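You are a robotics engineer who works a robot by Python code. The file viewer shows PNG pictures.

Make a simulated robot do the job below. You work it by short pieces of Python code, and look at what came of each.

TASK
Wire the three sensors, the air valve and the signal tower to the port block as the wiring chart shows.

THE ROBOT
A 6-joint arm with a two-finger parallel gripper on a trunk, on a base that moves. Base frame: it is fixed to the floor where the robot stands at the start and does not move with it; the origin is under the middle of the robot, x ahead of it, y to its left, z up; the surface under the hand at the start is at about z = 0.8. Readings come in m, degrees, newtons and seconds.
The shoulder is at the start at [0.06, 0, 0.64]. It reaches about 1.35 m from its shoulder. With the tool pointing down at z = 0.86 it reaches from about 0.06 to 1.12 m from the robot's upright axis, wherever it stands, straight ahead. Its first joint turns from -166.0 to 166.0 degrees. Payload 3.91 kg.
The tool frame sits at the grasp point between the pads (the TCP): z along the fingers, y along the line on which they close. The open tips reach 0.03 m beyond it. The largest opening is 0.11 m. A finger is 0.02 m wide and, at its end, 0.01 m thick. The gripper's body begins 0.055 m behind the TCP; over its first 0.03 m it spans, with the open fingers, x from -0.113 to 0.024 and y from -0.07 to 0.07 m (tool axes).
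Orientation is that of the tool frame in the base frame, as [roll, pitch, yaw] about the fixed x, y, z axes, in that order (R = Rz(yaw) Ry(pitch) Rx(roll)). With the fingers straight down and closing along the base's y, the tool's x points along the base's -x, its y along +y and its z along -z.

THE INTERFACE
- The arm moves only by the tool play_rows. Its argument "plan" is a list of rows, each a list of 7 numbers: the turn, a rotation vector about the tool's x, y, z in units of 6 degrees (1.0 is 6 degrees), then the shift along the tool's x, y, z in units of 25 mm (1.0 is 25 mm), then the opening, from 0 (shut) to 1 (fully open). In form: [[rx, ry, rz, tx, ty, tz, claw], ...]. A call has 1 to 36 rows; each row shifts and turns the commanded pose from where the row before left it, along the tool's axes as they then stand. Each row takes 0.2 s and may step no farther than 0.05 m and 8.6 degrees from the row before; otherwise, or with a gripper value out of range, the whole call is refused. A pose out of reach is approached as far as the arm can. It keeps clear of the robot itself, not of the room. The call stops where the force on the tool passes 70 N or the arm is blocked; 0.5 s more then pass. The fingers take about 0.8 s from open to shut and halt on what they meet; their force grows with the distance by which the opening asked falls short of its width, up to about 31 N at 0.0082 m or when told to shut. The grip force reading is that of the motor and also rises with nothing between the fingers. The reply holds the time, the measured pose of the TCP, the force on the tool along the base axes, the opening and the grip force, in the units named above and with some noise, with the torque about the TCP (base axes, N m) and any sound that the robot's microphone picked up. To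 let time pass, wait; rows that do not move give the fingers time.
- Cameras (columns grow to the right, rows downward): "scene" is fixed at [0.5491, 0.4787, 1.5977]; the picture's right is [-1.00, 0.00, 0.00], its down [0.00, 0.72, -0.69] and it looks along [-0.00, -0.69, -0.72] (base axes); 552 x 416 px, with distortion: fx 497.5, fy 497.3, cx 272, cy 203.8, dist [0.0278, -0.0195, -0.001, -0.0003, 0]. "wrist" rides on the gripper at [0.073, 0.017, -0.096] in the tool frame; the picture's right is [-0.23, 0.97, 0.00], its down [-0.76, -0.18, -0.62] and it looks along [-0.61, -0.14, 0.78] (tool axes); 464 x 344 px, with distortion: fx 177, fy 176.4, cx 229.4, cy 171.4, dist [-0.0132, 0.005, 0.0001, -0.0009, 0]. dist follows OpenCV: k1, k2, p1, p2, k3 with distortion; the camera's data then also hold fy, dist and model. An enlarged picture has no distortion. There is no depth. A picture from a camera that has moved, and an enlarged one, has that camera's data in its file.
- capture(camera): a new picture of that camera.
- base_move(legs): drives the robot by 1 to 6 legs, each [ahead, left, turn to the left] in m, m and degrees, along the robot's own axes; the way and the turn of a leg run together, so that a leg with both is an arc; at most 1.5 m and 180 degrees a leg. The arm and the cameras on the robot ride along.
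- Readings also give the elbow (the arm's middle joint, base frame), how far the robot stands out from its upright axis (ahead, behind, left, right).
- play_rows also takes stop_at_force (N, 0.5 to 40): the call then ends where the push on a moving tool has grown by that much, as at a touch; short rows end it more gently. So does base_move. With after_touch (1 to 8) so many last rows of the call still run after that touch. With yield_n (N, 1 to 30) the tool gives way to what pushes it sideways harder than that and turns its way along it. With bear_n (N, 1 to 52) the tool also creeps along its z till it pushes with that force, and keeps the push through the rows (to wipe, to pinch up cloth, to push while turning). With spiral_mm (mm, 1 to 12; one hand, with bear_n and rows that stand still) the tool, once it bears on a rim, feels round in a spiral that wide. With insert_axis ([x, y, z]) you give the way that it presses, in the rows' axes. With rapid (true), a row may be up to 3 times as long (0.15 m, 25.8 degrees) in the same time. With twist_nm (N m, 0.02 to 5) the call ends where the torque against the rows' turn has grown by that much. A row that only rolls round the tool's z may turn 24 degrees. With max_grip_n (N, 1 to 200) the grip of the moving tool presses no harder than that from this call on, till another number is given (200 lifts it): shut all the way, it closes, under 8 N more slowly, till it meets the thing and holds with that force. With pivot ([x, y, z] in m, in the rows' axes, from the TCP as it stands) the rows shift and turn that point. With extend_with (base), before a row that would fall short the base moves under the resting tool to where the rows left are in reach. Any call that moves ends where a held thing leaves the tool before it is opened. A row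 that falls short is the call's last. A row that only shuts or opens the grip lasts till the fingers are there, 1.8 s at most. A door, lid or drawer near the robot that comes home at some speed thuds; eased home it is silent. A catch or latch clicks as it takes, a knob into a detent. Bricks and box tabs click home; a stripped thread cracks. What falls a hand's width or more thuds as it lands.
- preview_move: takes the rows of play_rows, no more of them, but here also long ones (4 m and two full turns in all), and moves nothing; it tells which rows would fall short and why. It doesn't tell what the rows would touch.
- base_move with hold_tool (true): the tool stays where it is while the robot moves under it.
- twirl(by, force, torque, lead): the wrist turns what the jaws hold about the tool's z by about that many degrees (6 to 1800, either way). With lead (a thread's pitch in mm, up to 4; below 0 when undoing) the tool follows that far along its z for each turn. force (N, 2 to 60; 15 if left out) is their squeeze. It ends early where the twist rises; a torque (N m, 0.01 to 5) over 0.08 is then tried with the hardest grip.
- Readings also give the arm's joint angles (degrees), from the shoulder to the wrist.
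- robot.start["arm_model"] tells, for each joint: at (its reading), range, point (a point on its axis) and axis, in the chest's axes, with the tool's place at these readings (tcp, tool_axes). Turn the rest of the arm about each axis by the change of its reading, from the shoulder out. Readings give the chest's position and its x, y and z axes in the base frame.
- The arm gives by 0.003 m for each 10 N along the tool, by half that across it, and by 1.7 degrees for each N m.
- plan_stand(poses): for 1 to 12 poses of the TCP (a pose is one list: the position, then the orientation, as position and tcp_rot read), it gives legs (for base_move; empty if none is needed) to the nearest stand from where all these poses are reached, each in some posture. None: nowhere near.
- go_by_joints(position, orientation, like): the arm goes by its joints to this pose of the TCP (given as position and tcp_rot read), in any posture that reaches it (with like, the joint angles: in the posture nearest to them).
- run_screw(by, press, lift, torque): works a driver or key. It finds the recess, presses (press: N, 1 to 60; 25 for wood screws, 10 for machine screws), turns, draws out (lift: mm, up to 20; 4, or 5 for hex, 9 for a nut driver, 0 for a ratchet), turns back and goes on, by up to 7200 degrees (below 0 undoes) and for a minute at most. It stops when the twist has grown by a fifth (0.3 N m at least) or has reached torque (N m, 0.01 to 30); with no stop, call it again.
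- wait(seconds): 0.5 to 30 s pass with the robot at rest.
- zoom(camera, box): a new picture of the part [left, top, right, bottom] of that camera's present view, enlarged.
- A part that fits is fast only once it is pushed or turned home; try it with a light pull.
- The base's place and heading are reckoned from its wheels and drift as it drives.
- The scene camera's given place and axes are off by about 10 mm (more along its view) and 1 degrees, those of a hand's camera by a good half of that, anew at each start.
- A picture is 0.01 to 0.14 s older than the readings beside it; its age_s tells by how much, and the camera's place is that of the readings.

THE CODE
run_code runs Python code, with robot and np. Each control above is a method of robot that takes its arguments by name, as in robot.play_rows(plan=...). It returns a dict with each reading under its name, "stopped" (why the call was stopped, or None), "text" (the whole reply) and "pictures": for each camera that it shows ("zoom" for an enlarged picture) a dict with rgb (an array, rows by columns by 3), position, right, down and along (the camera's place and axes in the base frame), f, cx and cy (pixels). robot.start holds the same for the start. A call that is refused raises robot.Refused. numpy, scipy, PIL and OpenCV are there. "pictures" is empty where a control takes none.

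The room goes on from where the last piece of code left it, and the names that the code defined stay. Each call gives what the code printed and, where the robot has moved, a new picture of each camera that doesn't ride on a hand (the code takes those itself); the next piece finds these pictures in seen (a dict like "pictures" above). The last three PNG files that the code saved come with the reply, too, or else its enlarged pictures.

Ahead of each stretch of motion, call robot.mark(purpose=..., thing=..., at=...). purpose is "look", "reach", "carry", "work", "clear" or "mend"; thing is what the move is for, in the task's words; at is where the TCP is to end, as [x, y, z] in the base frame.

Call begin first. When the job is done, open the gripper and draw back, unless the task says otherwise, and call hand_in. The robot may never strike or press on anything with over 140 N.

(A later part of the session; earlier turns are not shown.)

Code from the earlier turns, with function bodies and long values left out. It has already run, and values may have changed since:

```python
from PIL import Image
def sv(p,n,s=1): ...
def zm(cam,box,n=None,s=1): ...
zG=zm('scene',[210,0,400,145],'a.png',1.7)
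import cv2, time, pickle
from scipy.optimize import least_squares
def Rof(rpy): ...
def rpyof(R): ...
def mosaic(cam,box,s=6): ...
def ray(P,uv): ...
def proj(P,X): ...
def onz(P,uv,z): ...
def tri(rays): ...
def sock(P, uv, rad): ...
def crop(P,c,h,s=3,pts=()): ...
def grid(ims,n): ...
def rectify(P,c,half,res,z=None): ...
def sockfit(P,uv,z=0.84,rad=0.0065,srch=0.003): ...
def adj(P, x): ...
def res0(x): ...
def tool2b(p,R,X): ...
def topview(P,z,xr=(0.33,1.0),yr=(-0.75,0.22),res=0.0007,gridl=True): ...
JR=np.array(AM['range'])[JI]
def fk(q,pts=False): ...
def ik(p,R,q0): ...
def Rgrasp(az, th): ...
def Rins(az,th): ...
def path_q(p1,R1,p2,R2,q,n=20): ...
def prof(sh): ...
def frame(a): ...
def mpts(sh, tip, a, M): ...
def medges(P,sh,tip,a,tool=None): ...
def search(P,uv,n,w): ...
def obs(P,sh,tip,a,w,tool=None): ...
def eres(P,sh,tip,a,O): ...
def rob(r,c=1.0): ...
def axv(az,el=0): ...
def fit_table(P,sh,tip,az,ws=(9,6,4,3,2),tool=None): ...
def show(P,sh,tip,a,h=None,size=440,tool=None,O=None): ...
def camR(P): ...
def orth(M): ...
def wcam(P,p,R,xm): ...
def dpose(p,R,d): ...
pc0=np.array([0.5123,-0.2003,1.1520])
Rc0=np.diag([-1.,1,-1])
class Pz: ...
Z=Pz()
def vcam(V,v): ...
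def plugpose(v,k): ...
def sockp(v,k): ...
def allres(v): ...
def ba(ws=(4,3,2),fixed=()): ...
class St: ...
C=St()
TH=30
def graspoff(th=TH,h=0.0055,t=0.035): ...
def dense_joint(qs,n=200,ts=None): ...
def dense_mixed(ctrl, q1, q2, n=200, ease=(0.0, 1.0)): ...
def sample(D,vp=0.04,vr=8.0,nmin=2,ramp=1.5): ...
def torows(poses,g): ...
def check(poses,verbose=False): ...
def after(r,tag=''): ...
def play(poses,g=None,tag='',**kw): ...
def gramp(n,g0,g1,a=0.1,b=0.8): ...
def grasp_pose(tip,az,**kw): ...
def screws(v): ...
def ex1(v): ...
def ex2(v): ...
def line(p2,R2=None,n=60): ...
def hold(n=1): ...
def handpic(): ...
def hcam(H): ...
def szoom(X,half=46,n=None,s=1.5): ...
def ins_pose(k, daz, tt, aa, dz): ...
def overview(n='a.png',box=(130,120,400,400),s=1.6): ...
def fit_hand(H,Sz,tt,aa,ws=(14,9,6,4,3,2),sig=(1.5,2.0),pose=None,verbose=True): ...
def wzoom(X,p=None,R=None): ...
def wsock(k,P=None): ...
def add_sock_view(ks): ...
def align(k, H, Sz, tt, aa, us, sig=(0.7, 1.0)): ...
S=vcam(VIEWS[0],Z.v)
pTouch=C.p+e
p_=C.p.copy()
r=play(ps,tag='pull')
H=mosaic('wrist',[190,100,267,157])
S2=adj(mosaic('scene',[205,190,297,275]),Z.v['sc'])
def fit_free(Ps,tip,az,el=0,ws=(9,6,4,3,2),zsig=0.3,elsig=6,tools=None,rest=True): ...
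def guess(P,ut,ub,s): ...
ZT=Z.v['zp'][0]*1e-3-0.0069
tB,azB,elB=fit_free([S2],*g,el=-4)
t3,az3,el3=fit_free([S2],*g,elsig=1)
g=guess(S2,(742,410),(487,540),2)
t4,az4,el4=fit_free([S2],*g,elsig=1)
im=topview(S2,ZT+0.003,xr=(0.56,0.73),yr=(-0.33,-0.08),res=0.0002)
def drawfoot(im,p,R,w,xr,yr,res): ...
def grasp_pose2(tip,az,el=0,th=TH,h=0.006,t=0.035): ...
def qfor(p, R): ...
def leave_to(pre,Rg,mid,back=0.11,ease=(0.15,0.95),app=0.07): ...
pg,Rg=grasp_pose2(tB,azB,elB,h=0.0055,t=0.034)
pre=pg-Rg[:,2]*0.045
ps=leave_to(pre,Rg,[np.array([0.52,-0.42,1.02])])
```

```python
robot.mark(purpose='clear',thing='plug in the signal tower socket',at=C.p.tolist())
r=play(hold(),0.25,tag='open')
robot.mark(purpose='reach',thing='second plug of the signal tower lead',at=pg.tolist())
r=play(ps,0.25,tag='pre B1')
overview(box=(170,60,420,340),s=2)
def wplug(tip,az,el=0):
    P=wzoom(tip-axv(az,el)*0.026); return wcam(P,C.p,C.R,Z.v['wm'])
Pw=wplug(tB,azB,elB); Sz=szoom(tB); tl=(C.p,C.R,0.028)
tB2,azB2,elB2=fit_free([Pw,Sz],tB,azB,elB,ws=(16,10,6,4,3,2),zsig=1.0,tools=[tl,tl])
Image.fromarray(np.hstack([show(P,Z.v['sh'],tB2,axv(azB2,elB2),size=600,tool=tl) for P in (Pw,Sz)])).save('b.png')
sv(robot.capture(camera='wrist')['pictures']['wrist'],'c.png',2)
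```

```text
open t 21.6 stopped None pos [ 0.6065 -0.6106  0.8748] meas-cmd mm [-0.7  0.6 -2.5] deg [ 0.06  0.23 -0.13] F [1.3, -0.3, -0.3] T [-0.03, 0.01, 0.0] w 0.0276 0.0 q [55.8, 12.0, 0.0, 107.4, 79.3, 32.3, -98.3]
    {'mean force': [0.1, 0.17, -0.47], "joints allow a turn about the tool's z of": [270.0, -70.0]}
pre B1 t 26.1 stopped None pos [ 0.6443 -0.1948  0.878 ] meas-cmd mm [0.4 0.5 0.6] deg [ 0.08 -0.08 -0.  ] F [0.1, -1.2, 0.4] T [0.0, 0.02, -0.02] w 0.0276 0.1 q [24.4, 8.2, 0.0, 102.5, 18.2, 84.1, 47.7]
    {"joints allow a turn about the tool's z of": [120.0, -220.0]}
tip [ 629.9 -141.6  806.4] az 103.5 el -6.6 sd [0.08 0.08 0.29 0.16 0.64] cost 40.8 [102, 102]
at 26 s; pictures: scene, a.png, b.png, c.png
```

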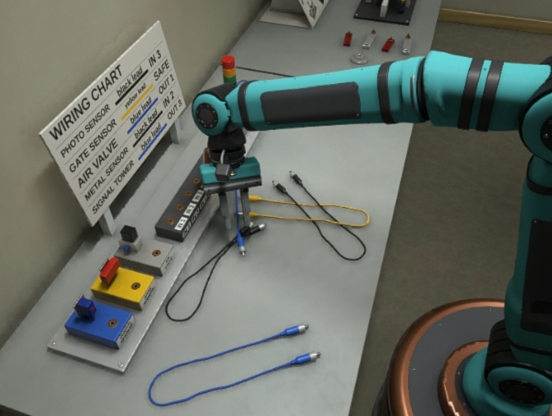

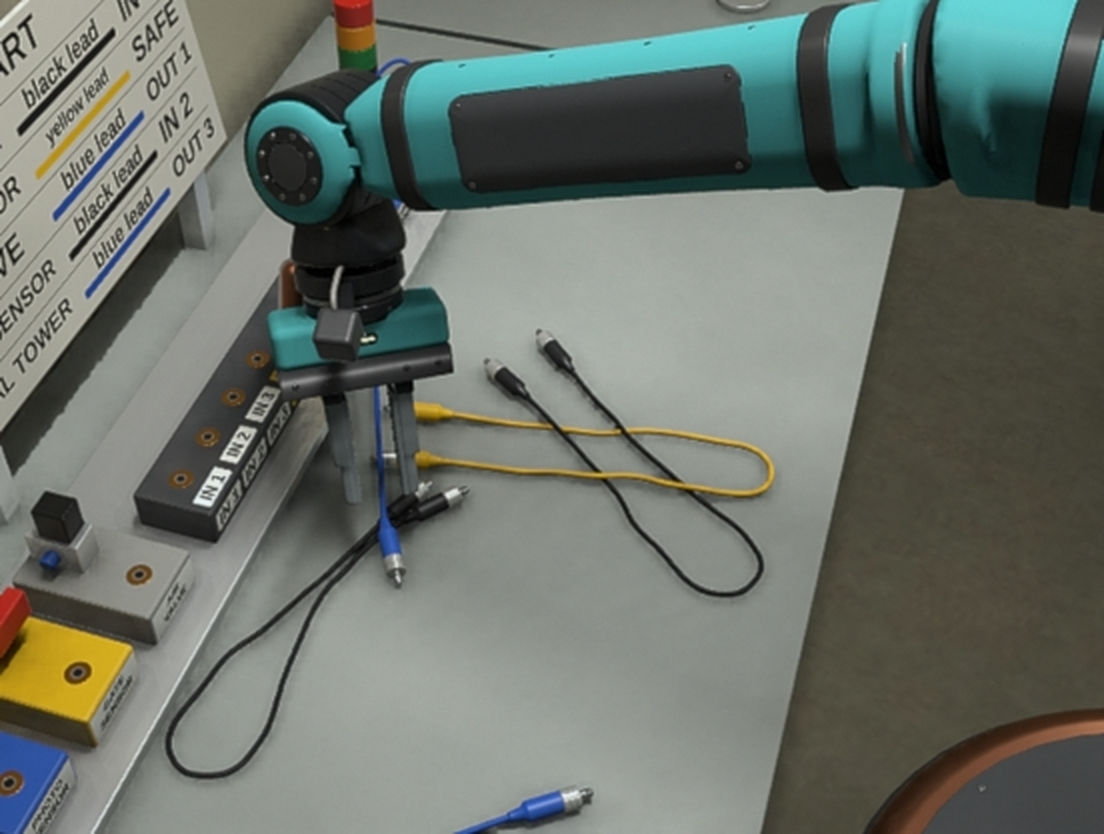

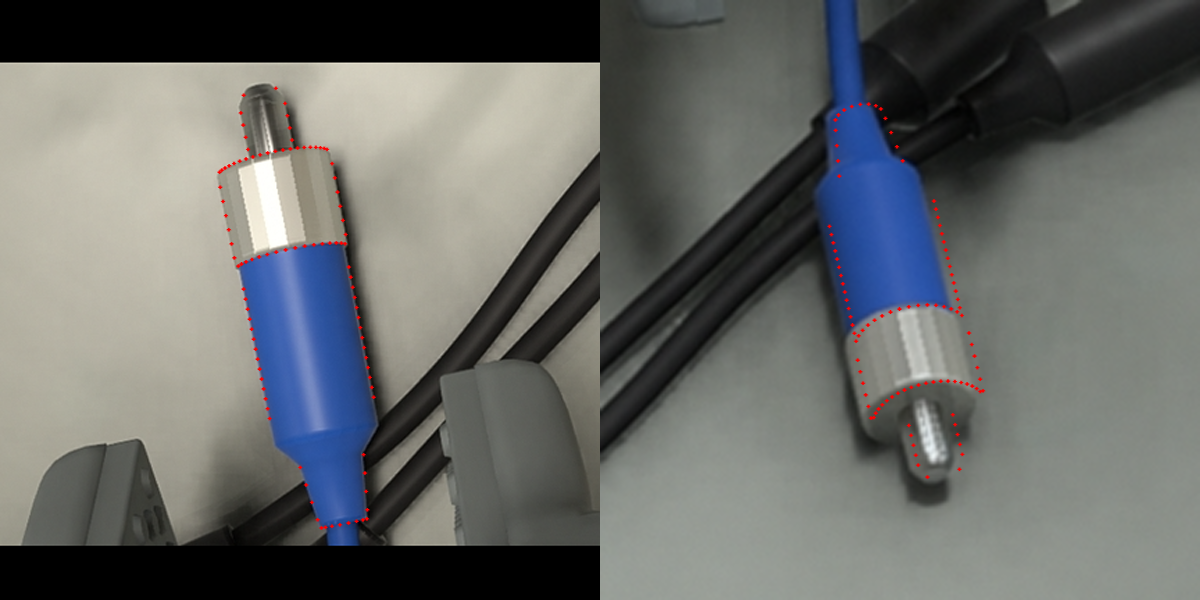

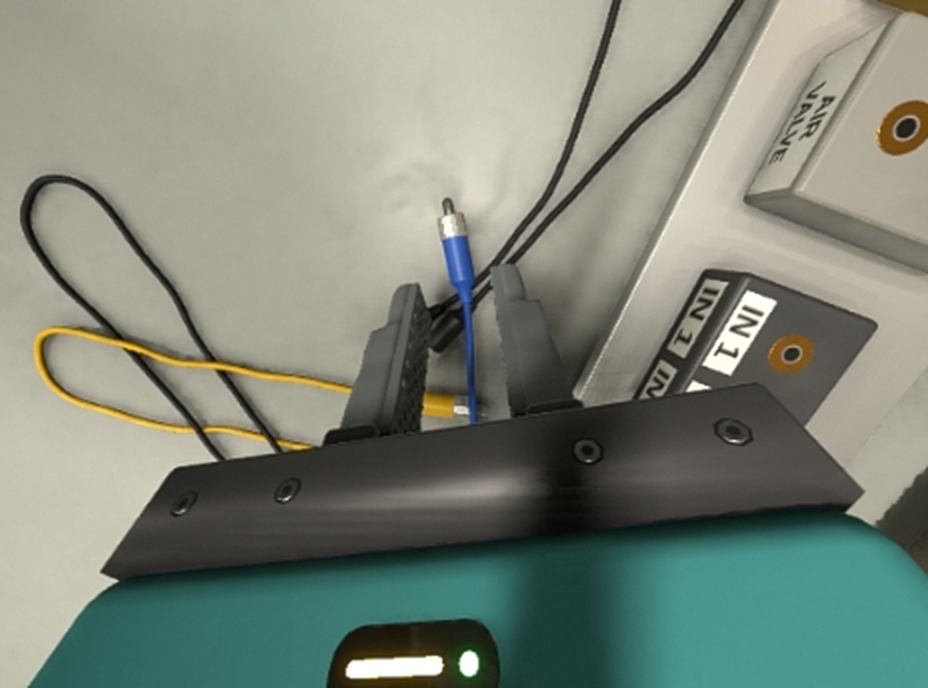

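```python
Pg=adj(zG,Z.v['sc']); Pa=adj(zm('scene',[170,120,420,350]),Z.v['sc'])
pa,Ra_=[(l[1],l[2]) for l in C.log if l[0]=='pull'][0]
for yw in (0.02,0.03,0.045):
    B=np.array([[x,y,z] for z in(-.062,-.12) for x in(-.113,-.075) for y in(yw,-yw)])
    print(yw,'start',(proj(Pg,tool2b(pc0,Rc0,B))*1.7).round().tolist()); print('  apex',(proj(Pa,tool2b(pa,Ra_,B))*2).round().tolist())
X,er=tri([(Rc0.T@(o-pc0),Rc0.T@d) for o,d in [ray(Pg,np.array([204,73])/1.7)]]+[(Ra_.T@(o-pa),Ra_.T@d) for o,d in [ray(Pa,np.array([665,216])/2)]]); print('hinge screw',X,er)
X,er=tri([(Rc0.T@(o-pc0),Rc0.T@d) for o,d in [ray(Pg,np.array([183,185])/1.7)]]+[(Ra_.T@(o-pa),Ra_.T@d) for o,d in [ray(Pa,np.array([598,258])/2)]]); print('top corner',X,er)
Sz=szoom(C.p+C.R@[-0.09,0,-0.09],n='a.png')
im=Sz['rgb'].copy()
for q in proj(Sz,tool2b(C.p,C.R,[[x,y,z] for z in(-.062,-.12) for x in(-.113,-.075) for y in(0.03,0.045)])): cv2.drawMarker(im,tuple(int(v) for v in q),(255,0,0),0,7)
Image.fromarray(im).resize((1104,832)).save('a.png')
# block corners from the first mosaic
print([onz(S,np.array(u)/.6,Z.v['zs'][0]*1e-3).round(4) for u in ((549,695),(739,373),(451,672),(657,357))])
```

```text
0.02 start [[120.0, 309.0], [127.0, 242.0], [246.0, 308.0], [249.0, 241.0], [106.0, 125.0], [114.0, 61.0], [240.0, 123.0], [243.0, 60.0]]
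  apex [[539.0, 322.0], [612.0, 351.0], [572.0, 367.0], [647.0, 396.0], [610.0, 208.0], [682.0, 240.0], [646.0, 248.0], [721.0, 281.0]]
0.03 start [[118.0, 327.0], [128.0, 226.0], [246.0, 326.0], [249.0, 225.0], [104.0, 142.0], [116.0, 46.0], [239.0, 140.0], [244.0, 44.0]]
  apex [[521.0, 315.0], [630.0, 358.0], [552.0, 359.0], [665.0, 403.0], [591.0, 199.0], [700.0, 248.0], [627.0, 240.0], [739.0, 289.0]]
0.045 start [[115.0, 354.0], [131.0, 203.0], [245.0, 353.0], [250.0, 201.0], [100.0, 167.0], [119.0, 24.0], [238.0, 166.0], [245.0, 22.0]]
  apex [[492.0, 303.0], [656.0, 369.0], [523.0, 348.0], [691.0, 413.0], [563.0, 187.0], [726.0, 260.0], [597.0, 227.0], [765.0, 301.0]]
hinge screw [-0.0848  0.0139 -0.1325] [np.float64(0.0004549021527648128), np.float64(0.00045490215276476403)]
top corner [-0.0917  0.0258 -0.1042] [np.float64(0.00034450164308918687), np.float64(0.0003445016430890907)]
[array([ 0.7524, -0.1709,  0.8449]), array([ 0.6621, -0.4517,  0.8449]), array([ 0.8098, -0.1884,  0.8449]), array([ 0.718 , -0.4694,  0.8449])]
at 26 s; pictures: a.png
```

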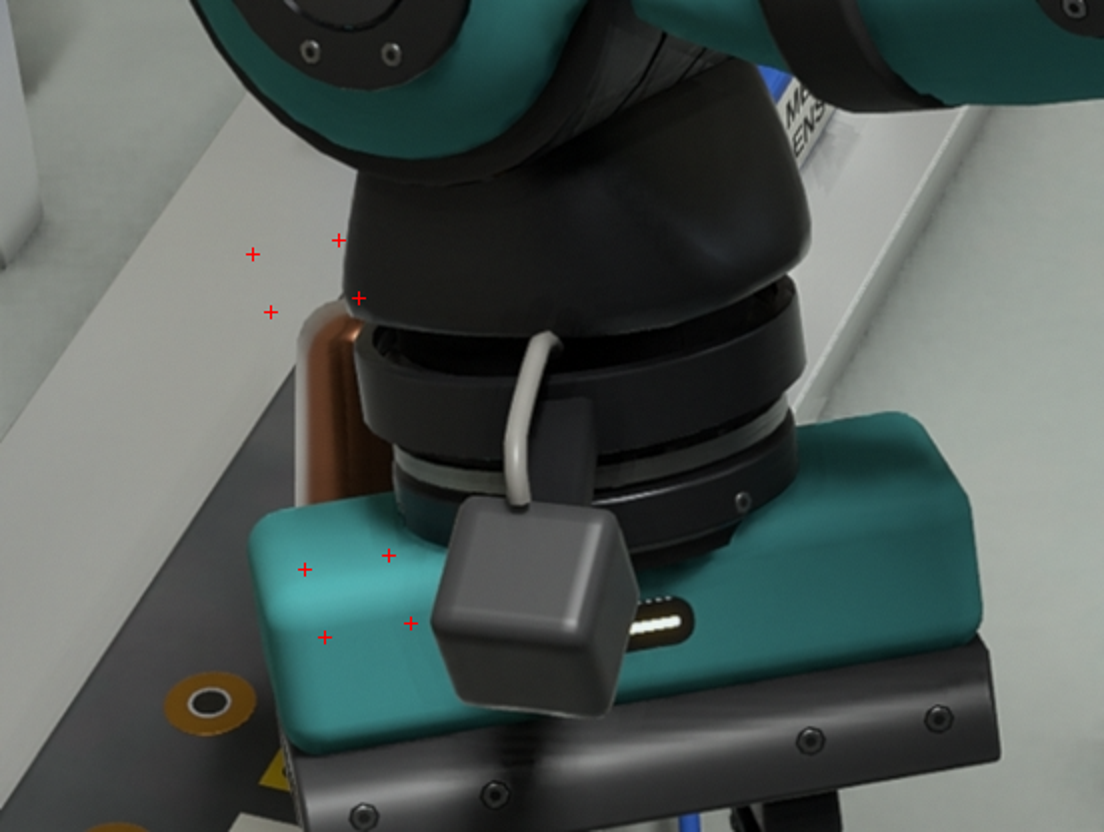

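```python
O_=sockp(Z.v,'IN1'); eS=sockp(Z.v,'OUT3')-O_; eS/=np.linalg.norm(eS); eF=np.array([eS[1],-eS[0],0]); print(eS,eF)
def sfz(X): X=np.asarray(X); return np.stack([(X-O_)@eS,(X-O_)@eF,X[...,2]],-1)
def xyz(s,f,z): return np.r_[(O_+eS*s+eF*f)[:2],z]
print('board corner',sfz(onz(S,np.array((343,1190))/.6,0.811)),sfz(onz(S,np.array((343,1202))/.6,0.800)),'chart',sfz(onz(S,np.array((300,706))/.6,0.800)),'dev',sfz(onz(S,np.array((313,1078))/.6,0.845)),sfz(onz(S,np.array((128,1025))/.6,0.845)))
OB={'table':([-2,-2,0],[2,0.44,ZT]),'board':([-0.32,-0.09,0],[0.53,0.068,0.812]),'block':([-0.024,-0.02,0],[0.275,0.04,0.845]),'chart':([-0.05,-0.3,0],[0.40,-0.12,1.1])}
for k in ('photo','gate','valve','metal','tower'):
    s_=sfz(sockp(Z.v,k))[0]; OB[k]=([s_-0.031,-0.07,0],[s_+0.031,0.04,0.845]); OB[k+'head']=([s_-0.025,-0.07,0],[s_+0.025,-0.017,0.97 if k=='tower' else 0.90])
def boxpts(lo,hi,n=(4,7,4)):
    g=np.stack(np.meshgrid(*[np.linspace(lo[i],hi[i],n[i]) for i in range(3)],indexing='ij'),-1).reshape(-1,3); return g
cp=boxpts([-.109,-.04,-.047],[-.075,.04,-.11],(3,9,7)); cp[:,0]+=(cp[:,2]+.047)*0.17
HB={'body':boxpts([-.024,-.066,-.055],[.024,.066,-.11],(4,14,5)),'copper':cp,'cam':boxpts([.06,0,-.088],[.098,.034,-.125],(4,4,4)),'wrist':boxpts([-.045,-.045,-.11],[.045,.045,-.25],(4,4,6))}
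def fingpts(w): 
    a=boxpts([-.01,w/2,-.005],[.01,w/2+.012,.03],(4,3,7)); b=boxpts([-.012,w/2,-.055],[.012,w/2+.018,-.003],(4,3,8)); a=np.vstack([a,b]); return np.vstack([a,a*[1,-1,1]])
PLUGGED=['tower']
def clear(poses,w=0.028,skip=()):
    out={}
    for p,R in poses:
        for n,Pt in {**HB,'finger':fingpts(w)}.items():
            X=tool2b(p,R,Pt); Y=sfz(X)
            for k,(lo,hi) in OB.items():
                d=np.maximum(np.array(lo)-Y,Y-np.array(hi)); d=(np.linalg.norm(d.clip(0),axis=1)+d.max(1).clip(max=0)).min(); out[n,k]=min(out.get((n,k),9),d)
            for k in PLUGGED:
                if k in skip: continue
                c=sockp(Z.v,k); d=(np.hypot(np.hypot(*(X-c)[:,:2].T),(X[:,2]-c[2]-0.045).clip(0))-0.007).min(); out[n,'plug '+k]=min(out.get((n,'plug '+k),9),d)
    s=sorted(out.items(),key=lambda t:t[1])[:5]; print('clearance mm',[(k,round(float(v)*1e3,1)) for k,v in s]); return s[0][1]
pg,Rg=grasp_pose2(tB2,azB2,elB2,h=0.0055,t=0.034)
ps=sample(line(pg,Rg),vp=0.015); check(ps); c=clear(ps)
if c>0.002:
    r=play(ps,tag='down',stop_at_force=5)
    if not r['stopped']: r=play(hold(),0.0,tag='shut')
tt,aa=graspoff(TH,0.0055,0.034)
def hz(): return zm('wrist',[190,100,267.33,157.33])
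H=hz(); Sz=szoom(tB2,n='c.png'); t1,a1,im,_=fit_hand(H,Sz,tt,aa); print(tt); Image.fromarray(im).save('a.png')
```

```text
[-0.313  -0.9497  0.    ] [-0.9497  0.313   0.    ]
board corner [-0.3017  0.0609  0.811 ] [-0.303   0.0589  0.8   ] chart [-0.0417 -0.1206  0.8   ] dev [-0.2697  0.0353  0.845 ] [-0.2725 -0.0633  0.845 ]
rows 5 limits ok True max dq [0. 0. 1. 0. 1. 0.] min|q5| 79.0 end q [ 23.   9. 107.  19.  79.  47.] lowest {'finger': 0.8049, 'body': 0.8773, 'copper': 0.842, 'cam': 0.9316}
clearance mm [(('copper', 'block'), 4.4), (('finger', 'table'), 4.7), (('copper', 'board'), 24.3), (('copper', 'table'), 36.1), (('body', 'block'), 40.7)]
down t 28.4 stopped None pos [ 0.6381 -0.1768  0.8355] meas-cmd mm [-0.5  0.9 -0.9] deg [-0.15 -0.13  0.05] F [0.0, -0.9, -0.4] T [-0.03, 0.0, -0.01] w 0.0276 0.1 q [23.2, 8.2, 0.0, 107.2, 18.8, 79.3, 47.3]
    {"joints allow a turn about the tool's z of": [120.0, -220.0]}
shut t 29.0 stopped None pos [ 0.6392 -0.1768  0.8356] meas-cmd mm [ 0.6  0.9 -0.8] deg [-0.07 -0.02 -0.11] F [0.3, 0.4, -0.1] T [0.01, -0.05, -0.01] w 0.0127 30.8 q [23.2, 8.4, 0.0, 107.0, 18.8, 79.5, 47.3]
    {'mean force': [0.03, -0.1, -0.05], "joints allow a turn about the tool's z of": [120.0, -220.0]}
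in hand: tip [20.99 -0.29 42.1 ] tilt 30.44 side -0.37 x [-1.09 -0.09 -0.34  0.48 -0.31  0.23  0.07  0.01] sd [0.26 0.13 0.58 0.34 0.48 0.16 0.57 0.66] n 43 57 cost 8.0
[0.0222 0.     0.0422]
at 29 s; pictures: scene, c.png, a.png
```

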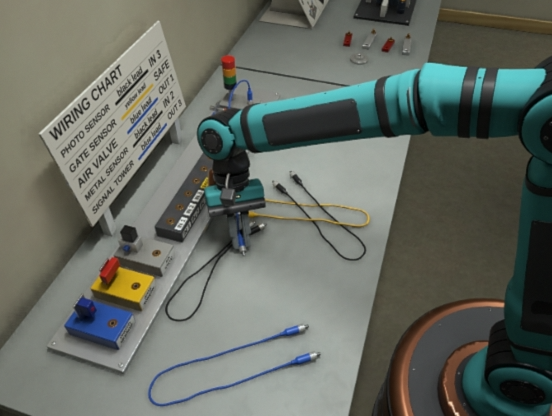

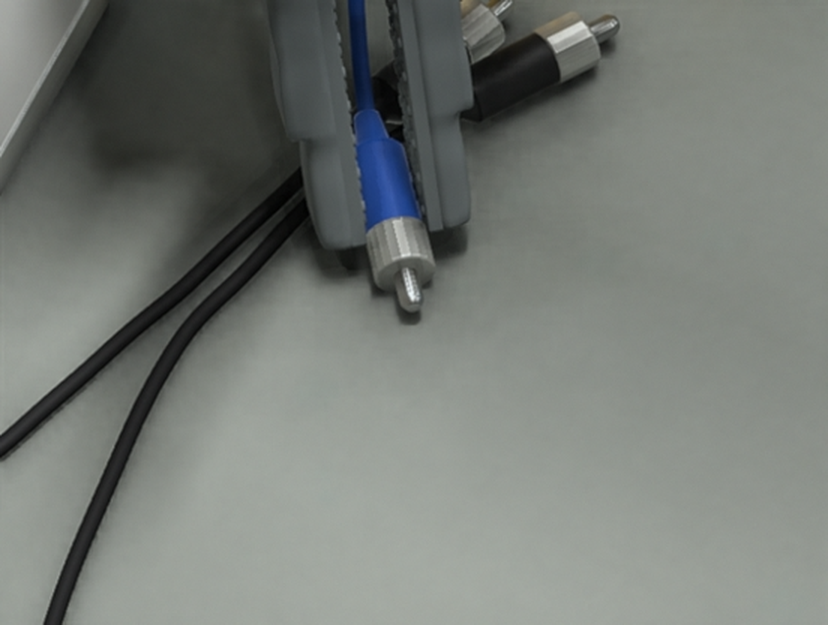

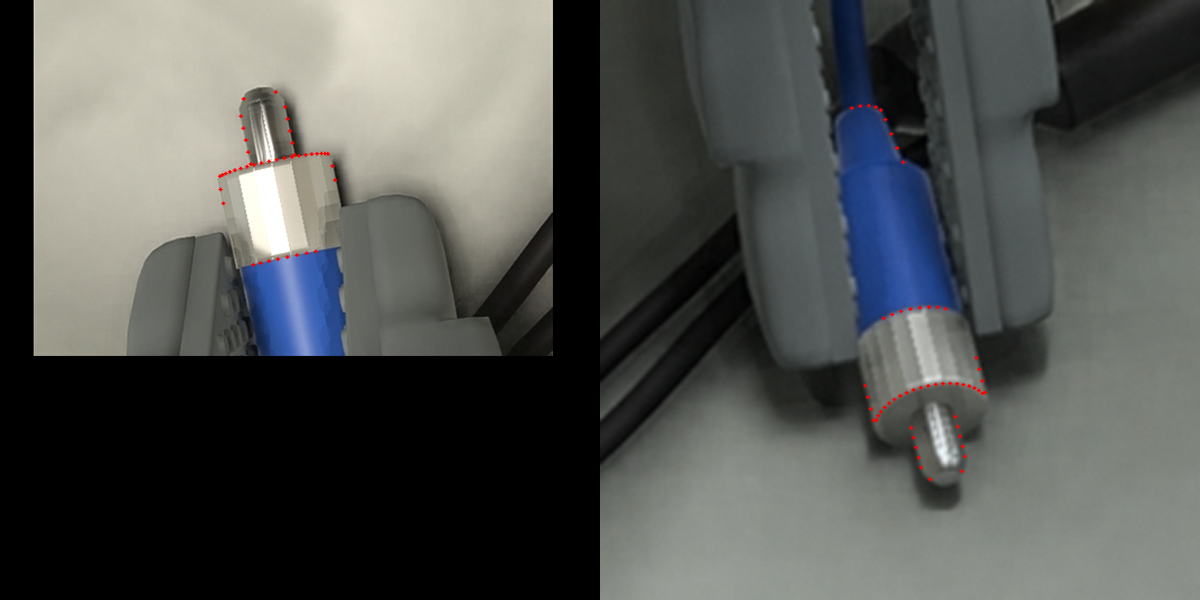

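```python
tt,aa=t1,a1
def carry_to(k,daz,mid,dz=0.013,ease=(0.1,0.88),lift=(0,0,0.09),app=(0.025,0.05),vp=0.036):
    pI,RI=ins_pose(k,daz,tt,aa,dz); qI=qfor(pI,RI); print('q',qI)
    D=dense_mixed([C.p,C.p+lift,*mid,pI+eF*app[0]+[0,0,app[1]],pI],C.q,qI,ease=ease); return sample(D,vp=vp),pI
ps,pI=carry_to('OUT3',0,[xyz(0.13,0.24,1.0),xyz(0.25,0.19,0.96)]); ok,_=check(ps); c=clear(ps,0.013)
print(np.array([sfz(p+R@tt) for p,R in ps]).round(3).tolist())
robot.mark(purpose='carry',thing='blue lead of the signal tower to port OUT 3',at=pI.tolist())
if ok and c>0.003: r=play(ps,tag='to OUT3')
overview(box=(170,60,420,300),s=2)
def look_ins(k,sig=(0.7,1.0)):
    global H,Sz
    H=mosaic('wrist',[185,82,262,160]); Sz=szoom(sockp(Z.v,k)+[0,0,0.02],n='c.png')
    _,us,f_,u=wsock(k,H); print('socket in wrist',(us-u).round(1),round(f_,2))
    t,a,e,im=align(k,H,Sz,tt,aa,us if f_<0.4 else None,sig)
    Image.fromarray(np.hstack([cv2.resize(crop(H,us+[0,90],150,2,[us]),(600,600)),im])).save('b.png'); return t,a,e
t2,a2,e=look_ins('OUT3')
```

```text
q [ 40.228    4.0579 115.1993  80.9647  19.134  -91.6076]
rows 19 limits ok True max dq [3. 3. 2. 5. 8. 9.] min|q5| 19.0 end q [ 40.   4. 115.  81.  19. -92.] lowest {'finger': 0.8166, 'body': 0.889, 'copper': 0.8537, 'cam': 0.8516}
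clearance mm [(('copper', 'block'), 8.6), (('finger', 'table'), 16.4), (('finger', 'block'), 28.4), (('copper', 'board'), 36.0), (('copper', 'table'), 47.9)]
[[-0.01, 0.164, 0.818], [-0.0, 0.171, 0.851], [0.016, 0.179, 0.875], [0.032, 0.185, 0.891], [0.049, 0.189, 0.902], [0.066, 0.19, 0.91], [0.082, 0.189, 0.916], [0.099, 0.186, 0.92], [0.116, 0.18, 0.922], [0.133, 0.171, 0.922], [0.151, 0.161, 0.922], [0.168, 0.147, 0.92], [0.185, 0.131, 0.917], [0.202, 0.112, 0.913], [0.218, 0.091, 0.907], [0.234, 0.066, 0.9], [0.247, 0.036, 0.887], [0.252, 0.007, 0.867], [0.252, -0.0, 0.858]]
to OUT3 t 31.0 stopped stopped in row 8: the held thing left the tool; the commanded pose is now the measured one pos [ 0.5849 -0.2375  0.9404] meas-cmd mm [0. 0. 0.] deg [0. 0. 0.] F [-0.5, 1.0, -0.3] T [0.0, -0.02, 0.02] w 0.0 24.8 q [34.6, -1.1, 0.0, 107.8, 30.0, 78.0, 15.3]
    {"joints allow a turn about the tool's z of": [150.0, -180.0], 'stopped in row 8': 'the held thing left the tool; the commanded pose is now the measured one'}
socket in wrist [-24.3  20.1] 0.0
tip in hand [20.26  0.88 42.22] tilt 30.67 axis in base (deg off) [-20.18  51.85] x [-0.66  0.49  0.02 -1.17 -0.61  5.91  4.79 -0.82  1.11] n 32 0 cost 36.6
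socket - tip mm [ 112.51 -246.26  -63.59] sd [0.74 0.97 1.06]
Traceback (most recent call last):
  File "code32", line 17, in <module>
    t2,a2,e=look_ins('OUT3')
            ~~~~~~~~^^^^^^^^
  File "code32", line 16, in look_ins
    Image.fromarray(np.hstack([cv2.resize(crop(H,us+[0,90],150,2,[us]),(600,600)),im])).save('b.png'); return t,a,e
                                          ~~~~^^^^^^^^^^^^^^^^^^^^^^^^
  File "code6", line 49, in crop
    im=cv2.resize(im,None,fx=s,fy=s,interpolation=cv2.INTER_CUBIC)
cv2.error: OpenCV(4.12.0) /io/opencv/modules/imgproc/src/resize.cpp:4208: error: (-215:Assertion failed) !ssize.empty() in function 'resize'
at 31 s; pictures: scene, a.png, c.png
```

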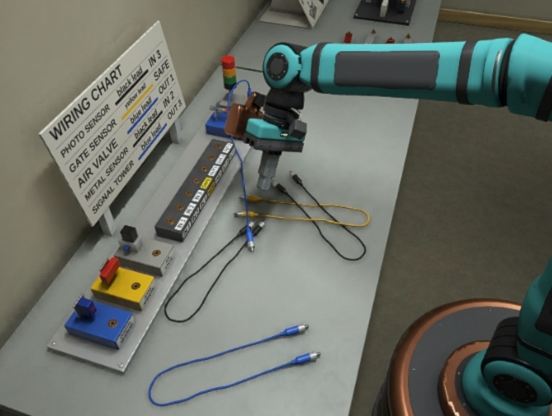

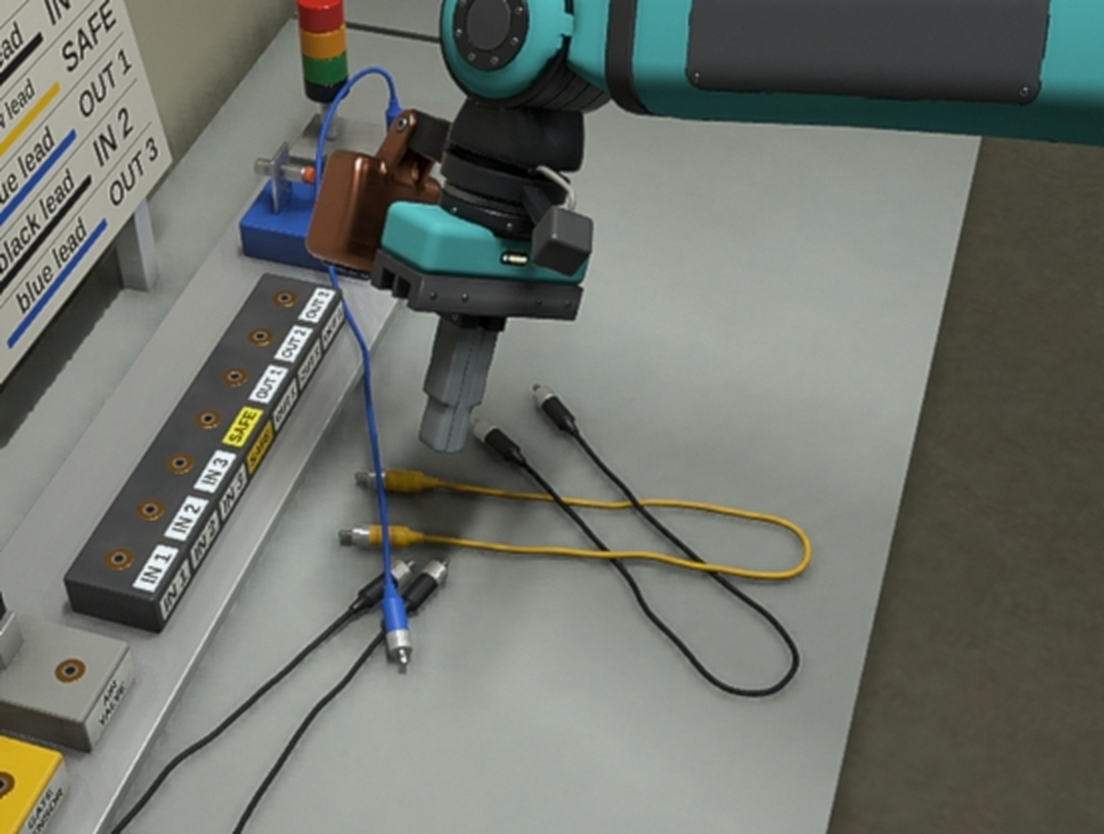

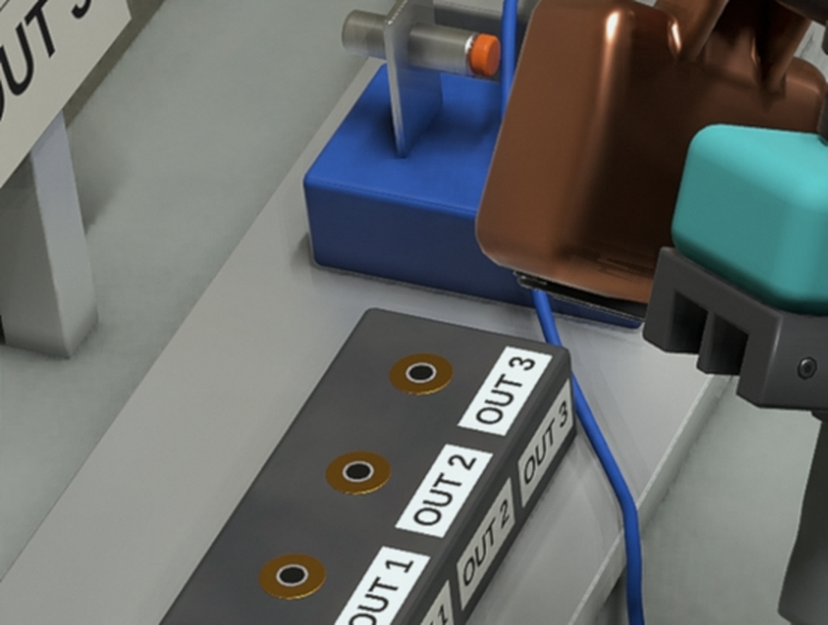

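```python
print(r['text'])
S2=adj(mosaic('scene',[205,190,297,275]),Z.v['sc']); sv(S2,'a.png',2)
sv(robot.capture(camera='wrist')['pictures']['wrist'],'b.png',2)
Sz=szoom(sockp(Z.v,'tower')+[0,0,0.02],n='c.png')
```

```text
clock: 31.0
position: [0.5849, -0.2375, 0.9404]
tcp_rot: [153.7, -13.4, 125.6]
ft_force: [-0.5, 1.0, -0.3]
ft_torque: [0.0, -0.02, 0.02]
gripper_width: 0.0
gripper_force: 24.8
joint angles: [34.6, -1.1, 0.0, 107.8, 30.0, 78.0, 15.3]
elbow: [0.0895, -0.0195, 1.2328]
joints allow a turn about the tool's z of: [150.0, -180.0]
robot x, y, heading: [0.0037, 0.0025, 0.0]
stands out: [0.674, 0.305, 0.305, 0.4]
chest position: [0.0625, -0.0007, 0.6401]
chest axes: [[1.0, -0.0001, -0.0031], [0.0001, 1.0, 0.0011], [0.0031, -0.0011, 1.0]]
stopped in row 8: the held thing left the tool; the commanded pose is now the measured one
at 31 s; pictures: a.png, b.png, c.png
```

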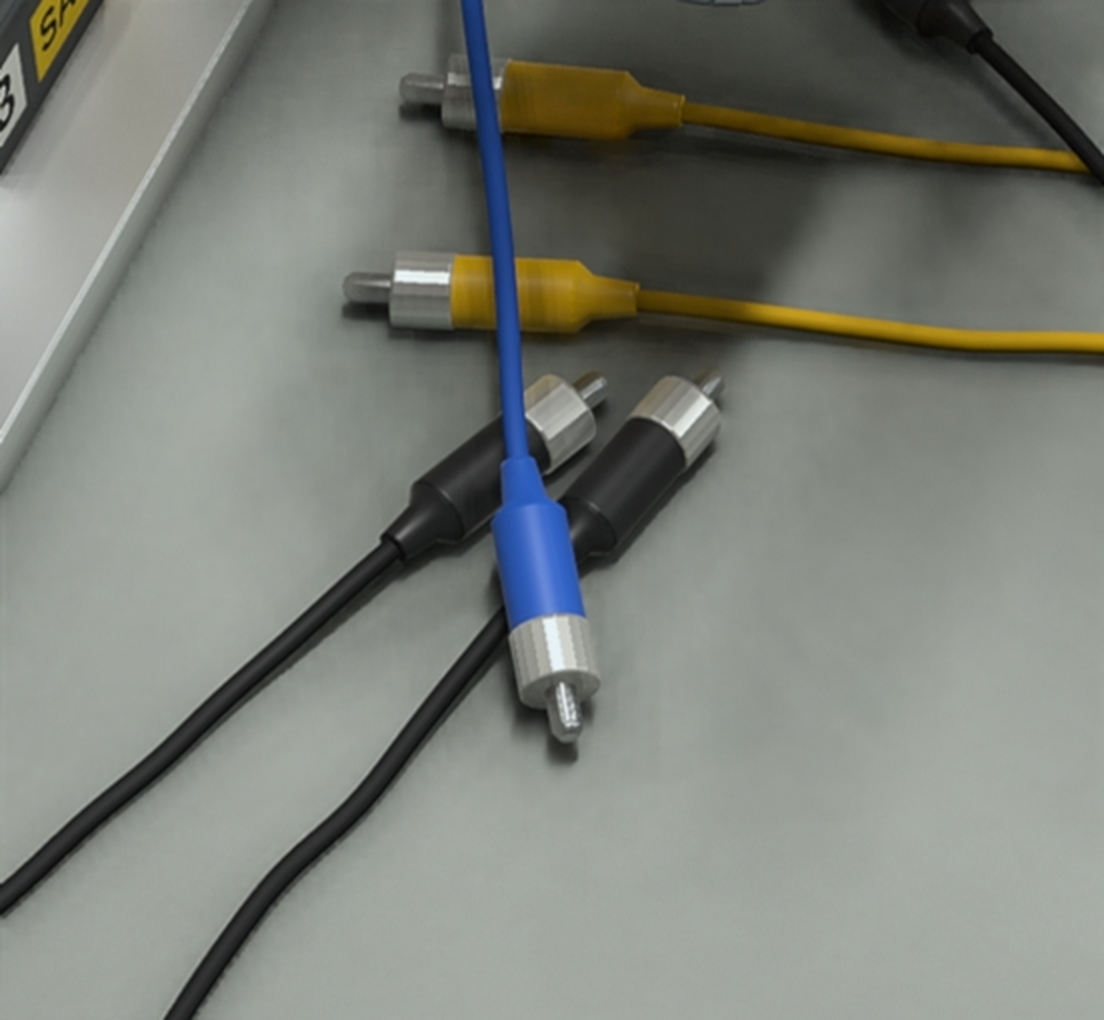

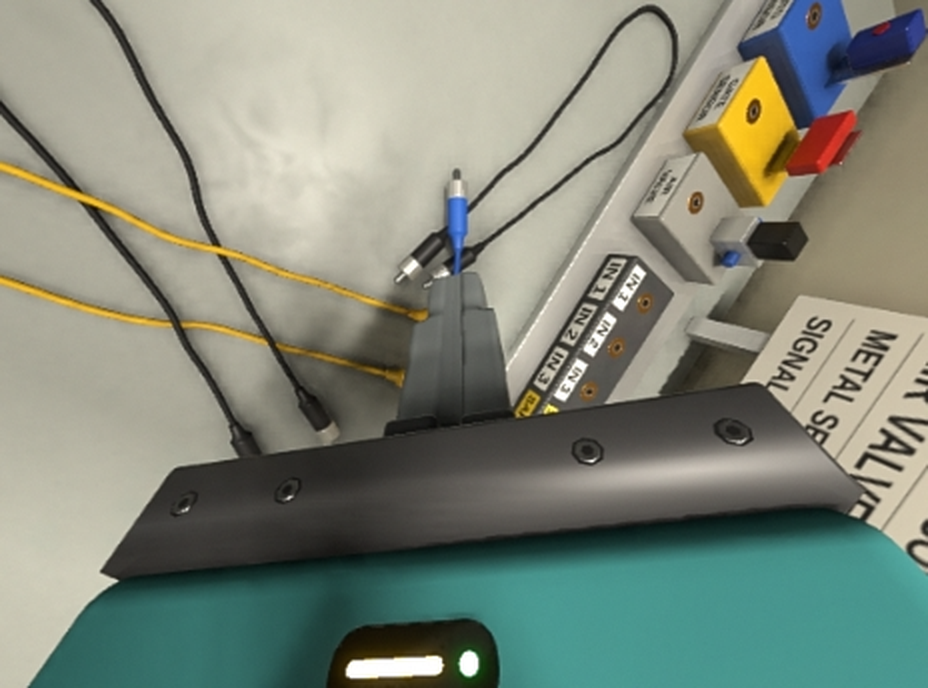

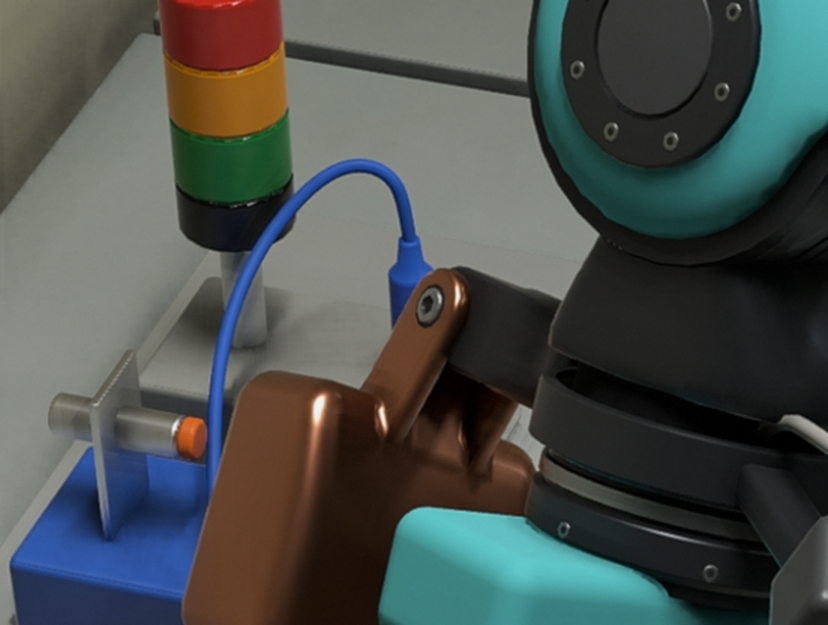

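```python
g=guess(S2,(567,735),(517,462),2)
Pw=wcam(mosaic('wrist',[185,75,262,150]),C.p,C.R,Z.v['wm']); tl=(C.p,C.R,0.002)
tB,azB,elB=fit_free([S2],*g,el=-10,zsig=2)
def fit_two(Pw,Ps,tip,az,el,tl,ws=(14,9,6,4,3,2),zsig=1.0,elsig=6,el0=None):
    # as fit_free, with a small unknown shift of the hand; gives the plug in the arm's own frame
    sh=Z.v['sh']; x=np.r_[tip*1e3,az,el,0,0,0]; el0=el if el0 is None else el0
    for w in ws:
        Ow=obs(Pw,sh,x[:3]*1e-3,axv(x[3],x[4]),w,tl); Os=obs(Ps,sh,(x[:3]+x[5:])*1e-3,axv(x[3],x[4]),min(w,7),tl) if Ps is not None else [[]]
        def f(x):
            a=axv(x[3],x[4]); zf=x[2]+x[7]-a[2]*sh[0]-sh[6]; zb=x[2]+x[7]-a[2]*sh[2]-sh[7]
            r=[rob(eres(Pw,sh,x[:3]*1e-3,a,Ow),max(1,w/3))/1.5]
            if len(Os[0]): r.append(rob(eres(Ps,sh,(x[:3]+x[5:])*1e-3,a,Os),max(1,w/3))/1.5)
            return np.concatenate(r+[[(min(zf,zb)-ZT*1e3)/zsig,(x[4]-el0)/elsig],x[5:]/0.8])
        o=least_squares(f,x); x=o.x
    print('tip',x[:3].round(1),'az',x[3].round(1),'el',x[4].round(1),'shift',x[5:].round(1),'sd',np.sqrt(np.diag(np.linalg.inv(o.jac.T@o.jac)))[:5].round(2),'cost',round(o.cost,1),len(Ow[0]),len(Os[0]))
    ims=[show(Pw,sh,x[:3]*1e-3,axv(x[3],x[4]),size=500,tool=tl)]
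    if Ps is not None: ims.append(show(Ps,sh,(x[:3]+x[5:])*1e-3,axv(x[3],x[4]),size=500,tool=tl))
    return x[:3]*1e-3,x[3],x[4],np.hstack(ims)
tB,azB,elB,i1=fit_two(Pw,S2,tB,azB,elB,tl,zsig=2)
g=guess(S2,(603,383),(390,548),2); t3,az3,el3=fit_free([S2],*g,elsig=1)
g=guess(S2,(716,377),(552,585),2); t4,az4,el4=fit_free([S2],*g,elsig=1)
t4,az4,el4,i2=fit_two(Pw,S2,t4,az4,el4,tl,elsig=2)
Image.fromarray(np.vstack([i1,i2])).save('a.png'); sv(Pw,'b.png',2)
def plugdist(X,tip,a):
    pr=prof(Z.v['sh']); t=-((X-tip)@a); rr=np.linalg.norm((X-tip)+t[:,None]*a,axis=1)
    ts=np.arange(0,0.075,0.001); rs=np.interp(ts,pr[:,0]+np.arange(9)*1e-9,pr[:,1],right=0.002)
    return np.hypot(t[:,None]-ts,(rr[:,None]-rs).clip(0)).min()
def fine(w):
    a=np.vstack([boxpts([-.01,w/2,.028],[.01,w/2+.009,.03],(15,8,2)),boxpts([-.01,w/2,0.005],[-.008,w/2+.011,.028],(2,8,16))]); return np.vstack([a,a*[1,-1,1]])
for th,h,t in ((30,.005,.035),(30,.005,.032),(30,.005,.030),(35,.005,.030),(40,.005,.030),(40,.005,.028),(45,.005,.028)):
    pg,Rg=grasp_pose2(tB,azB,elB,th,h,t); out=[]
    for w in (0.013,0.020,0.026):
        X=tool2b(pg,Rg,fine(w)); out.append((round(plugdist(X,t3,axv(az3,el3))*1e3,1),round(plugdist(X,t4,axv(az4,el4))*1e3,1)))
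    print(th,h,t,'corner over table',round((X[:,2].min()-ZT)*1e3,1),'front corner over ring face',round(t*1e3-20*np.cos(np.radians(th))-9.6,1),out); clear([(pg,Rg)])
```

```text
tip [ 615.3 -159.7  806.4] az 99.8 el -4.1 sd [0.21 1.67 1.99 0.31 0.76] cost 11.0 [90]
tip [ 618.1 -161.   808. ] az 100.1 el -4.9 shift [-2.7  0.6 -0.9] sd [0.32 0.17 0.86 0.25 0.69] cost 37.5 77 89
tip [ 610.1 -235.2  806.9] az -132.0 el -0.4 sd [0.21 0.33 0.31 0.49 0.62] cost 8.5 [95]
tip [ 591.2 -236.8  807. ] az -117.5 el -0.2 sd [0.23 0.34 0.32 0.51 0.76] cost 17.3 [92]
tip [ 590.1 -235.8  807. ] az -123.2 el 1.6 shift [-0.4 -0.4  0.5] sd [0.27 0.07 0.91 0.24 0.64] cost 17.6 103 94
30 0.005 0.035 corner over table 5.9 front corner over ring face 8.1 [(np.float64(1.1), np.float64(0.0)), (np.float64(0.2), np.float64(0.0)), (np.float64(0.0), np.float64(0.0))]
clearance mm [(('finger', 'table'), 5.9), (('copper', 'block'), 14.3), (('copper', 'board'), 21.6), (('copper', 'table'), 33.5), (('body', 'block'), 44.3)]
30 0.005 0.032 corner over table 5.6 front corner over ring face 5.1 [(np.float64(3.3), np.float64(0.0)), (np.float64(2.3), np.float64(0.0)), (np.float64(0.7), np.float64(0.5))]
clearance mm [(('finger', 'table'), 5.6), (('copper', 'block'), 15.5), (('copper', 'board'), 21.4), (('copper', 'table'), 33.2), (('body', 'block'), 45.1)]
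30 0.005 0.03 corner over table 5.4 front corner over ring face 3.1 [(np.float64(4.9), np.float64(0.0)), (np.float64(3.8), np.float64(0.3)), (np.float64(2.0), np.float64(1.9))]
clearance mm [(('finger', 'table'), 5.4), (('copper', 'block'), 16.3), (('copper', 'board'), 21.2), (('copper', 'table'), 33.1), (('body', 'block'), 45.6)]
35 0.005 0.03 corner over table 5.4 front corner over ring face 4.0 [(np.float64(4.4), np.float64(0.0)), (np.float64(3.4), np.float64(0.2)), (np.float64(1.8), np.float64(1.7))]
clearance mm [(('finger', 'table'), 5.4), (('copper', 'board'), 10.4), (('copper', 'block'), 10.6), (('copper', 'table'), 22.3), (('body', 'block'), 40.5)]
40 0.005 0.03 corner over table 5.4 front corner over ring face 5.1 [(np.float64(3.9), np.float64(0.1)), (np.float64(3.1), np.float64(0.1)), (np.float64(1.5), np.float64(1.2))]
clearance mm [(('copper', 'board'), -0.5), (('copper', 'block'), 4.7), (('finger', 'table'), 5.4), (('copper', 'table'), 11.4), (('body', 'block'), 35.2)]
40 0.005 0.028 corner over table 5.3 front corner over ring face 3.1 [(np.float64(5.3), np.float64(0.0)), (np.float64(4.4), np.float64(1.2)), (np.float64(2.7), np.float64(2.7))]
clearance mm [(('copper', 'board'), -0.6), (('copper', 'block'), 5.0), (('finger', 'table'), 5.3), (('copper', 'table'), 11.2), (('body', 'block'), 35.9)]
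45 0.005 0.028 corner over table 5.3 front corner over ring face 4.3 [(np.float64(4.6), np.float64(0.0)), (np.float64(3.9), np.float64(0.9)), (np.float64(2.3), np.float64(2.0))]
clearance mm [(('copper', 'board'), -7.5), (('copper', 'block'), -2.6), (('copper', 'table'), 0.3), (('finger', 'table'), 5.3), (('body', 'block'), 30.7)]
at 31 s; pictures: a.png, b.png
```

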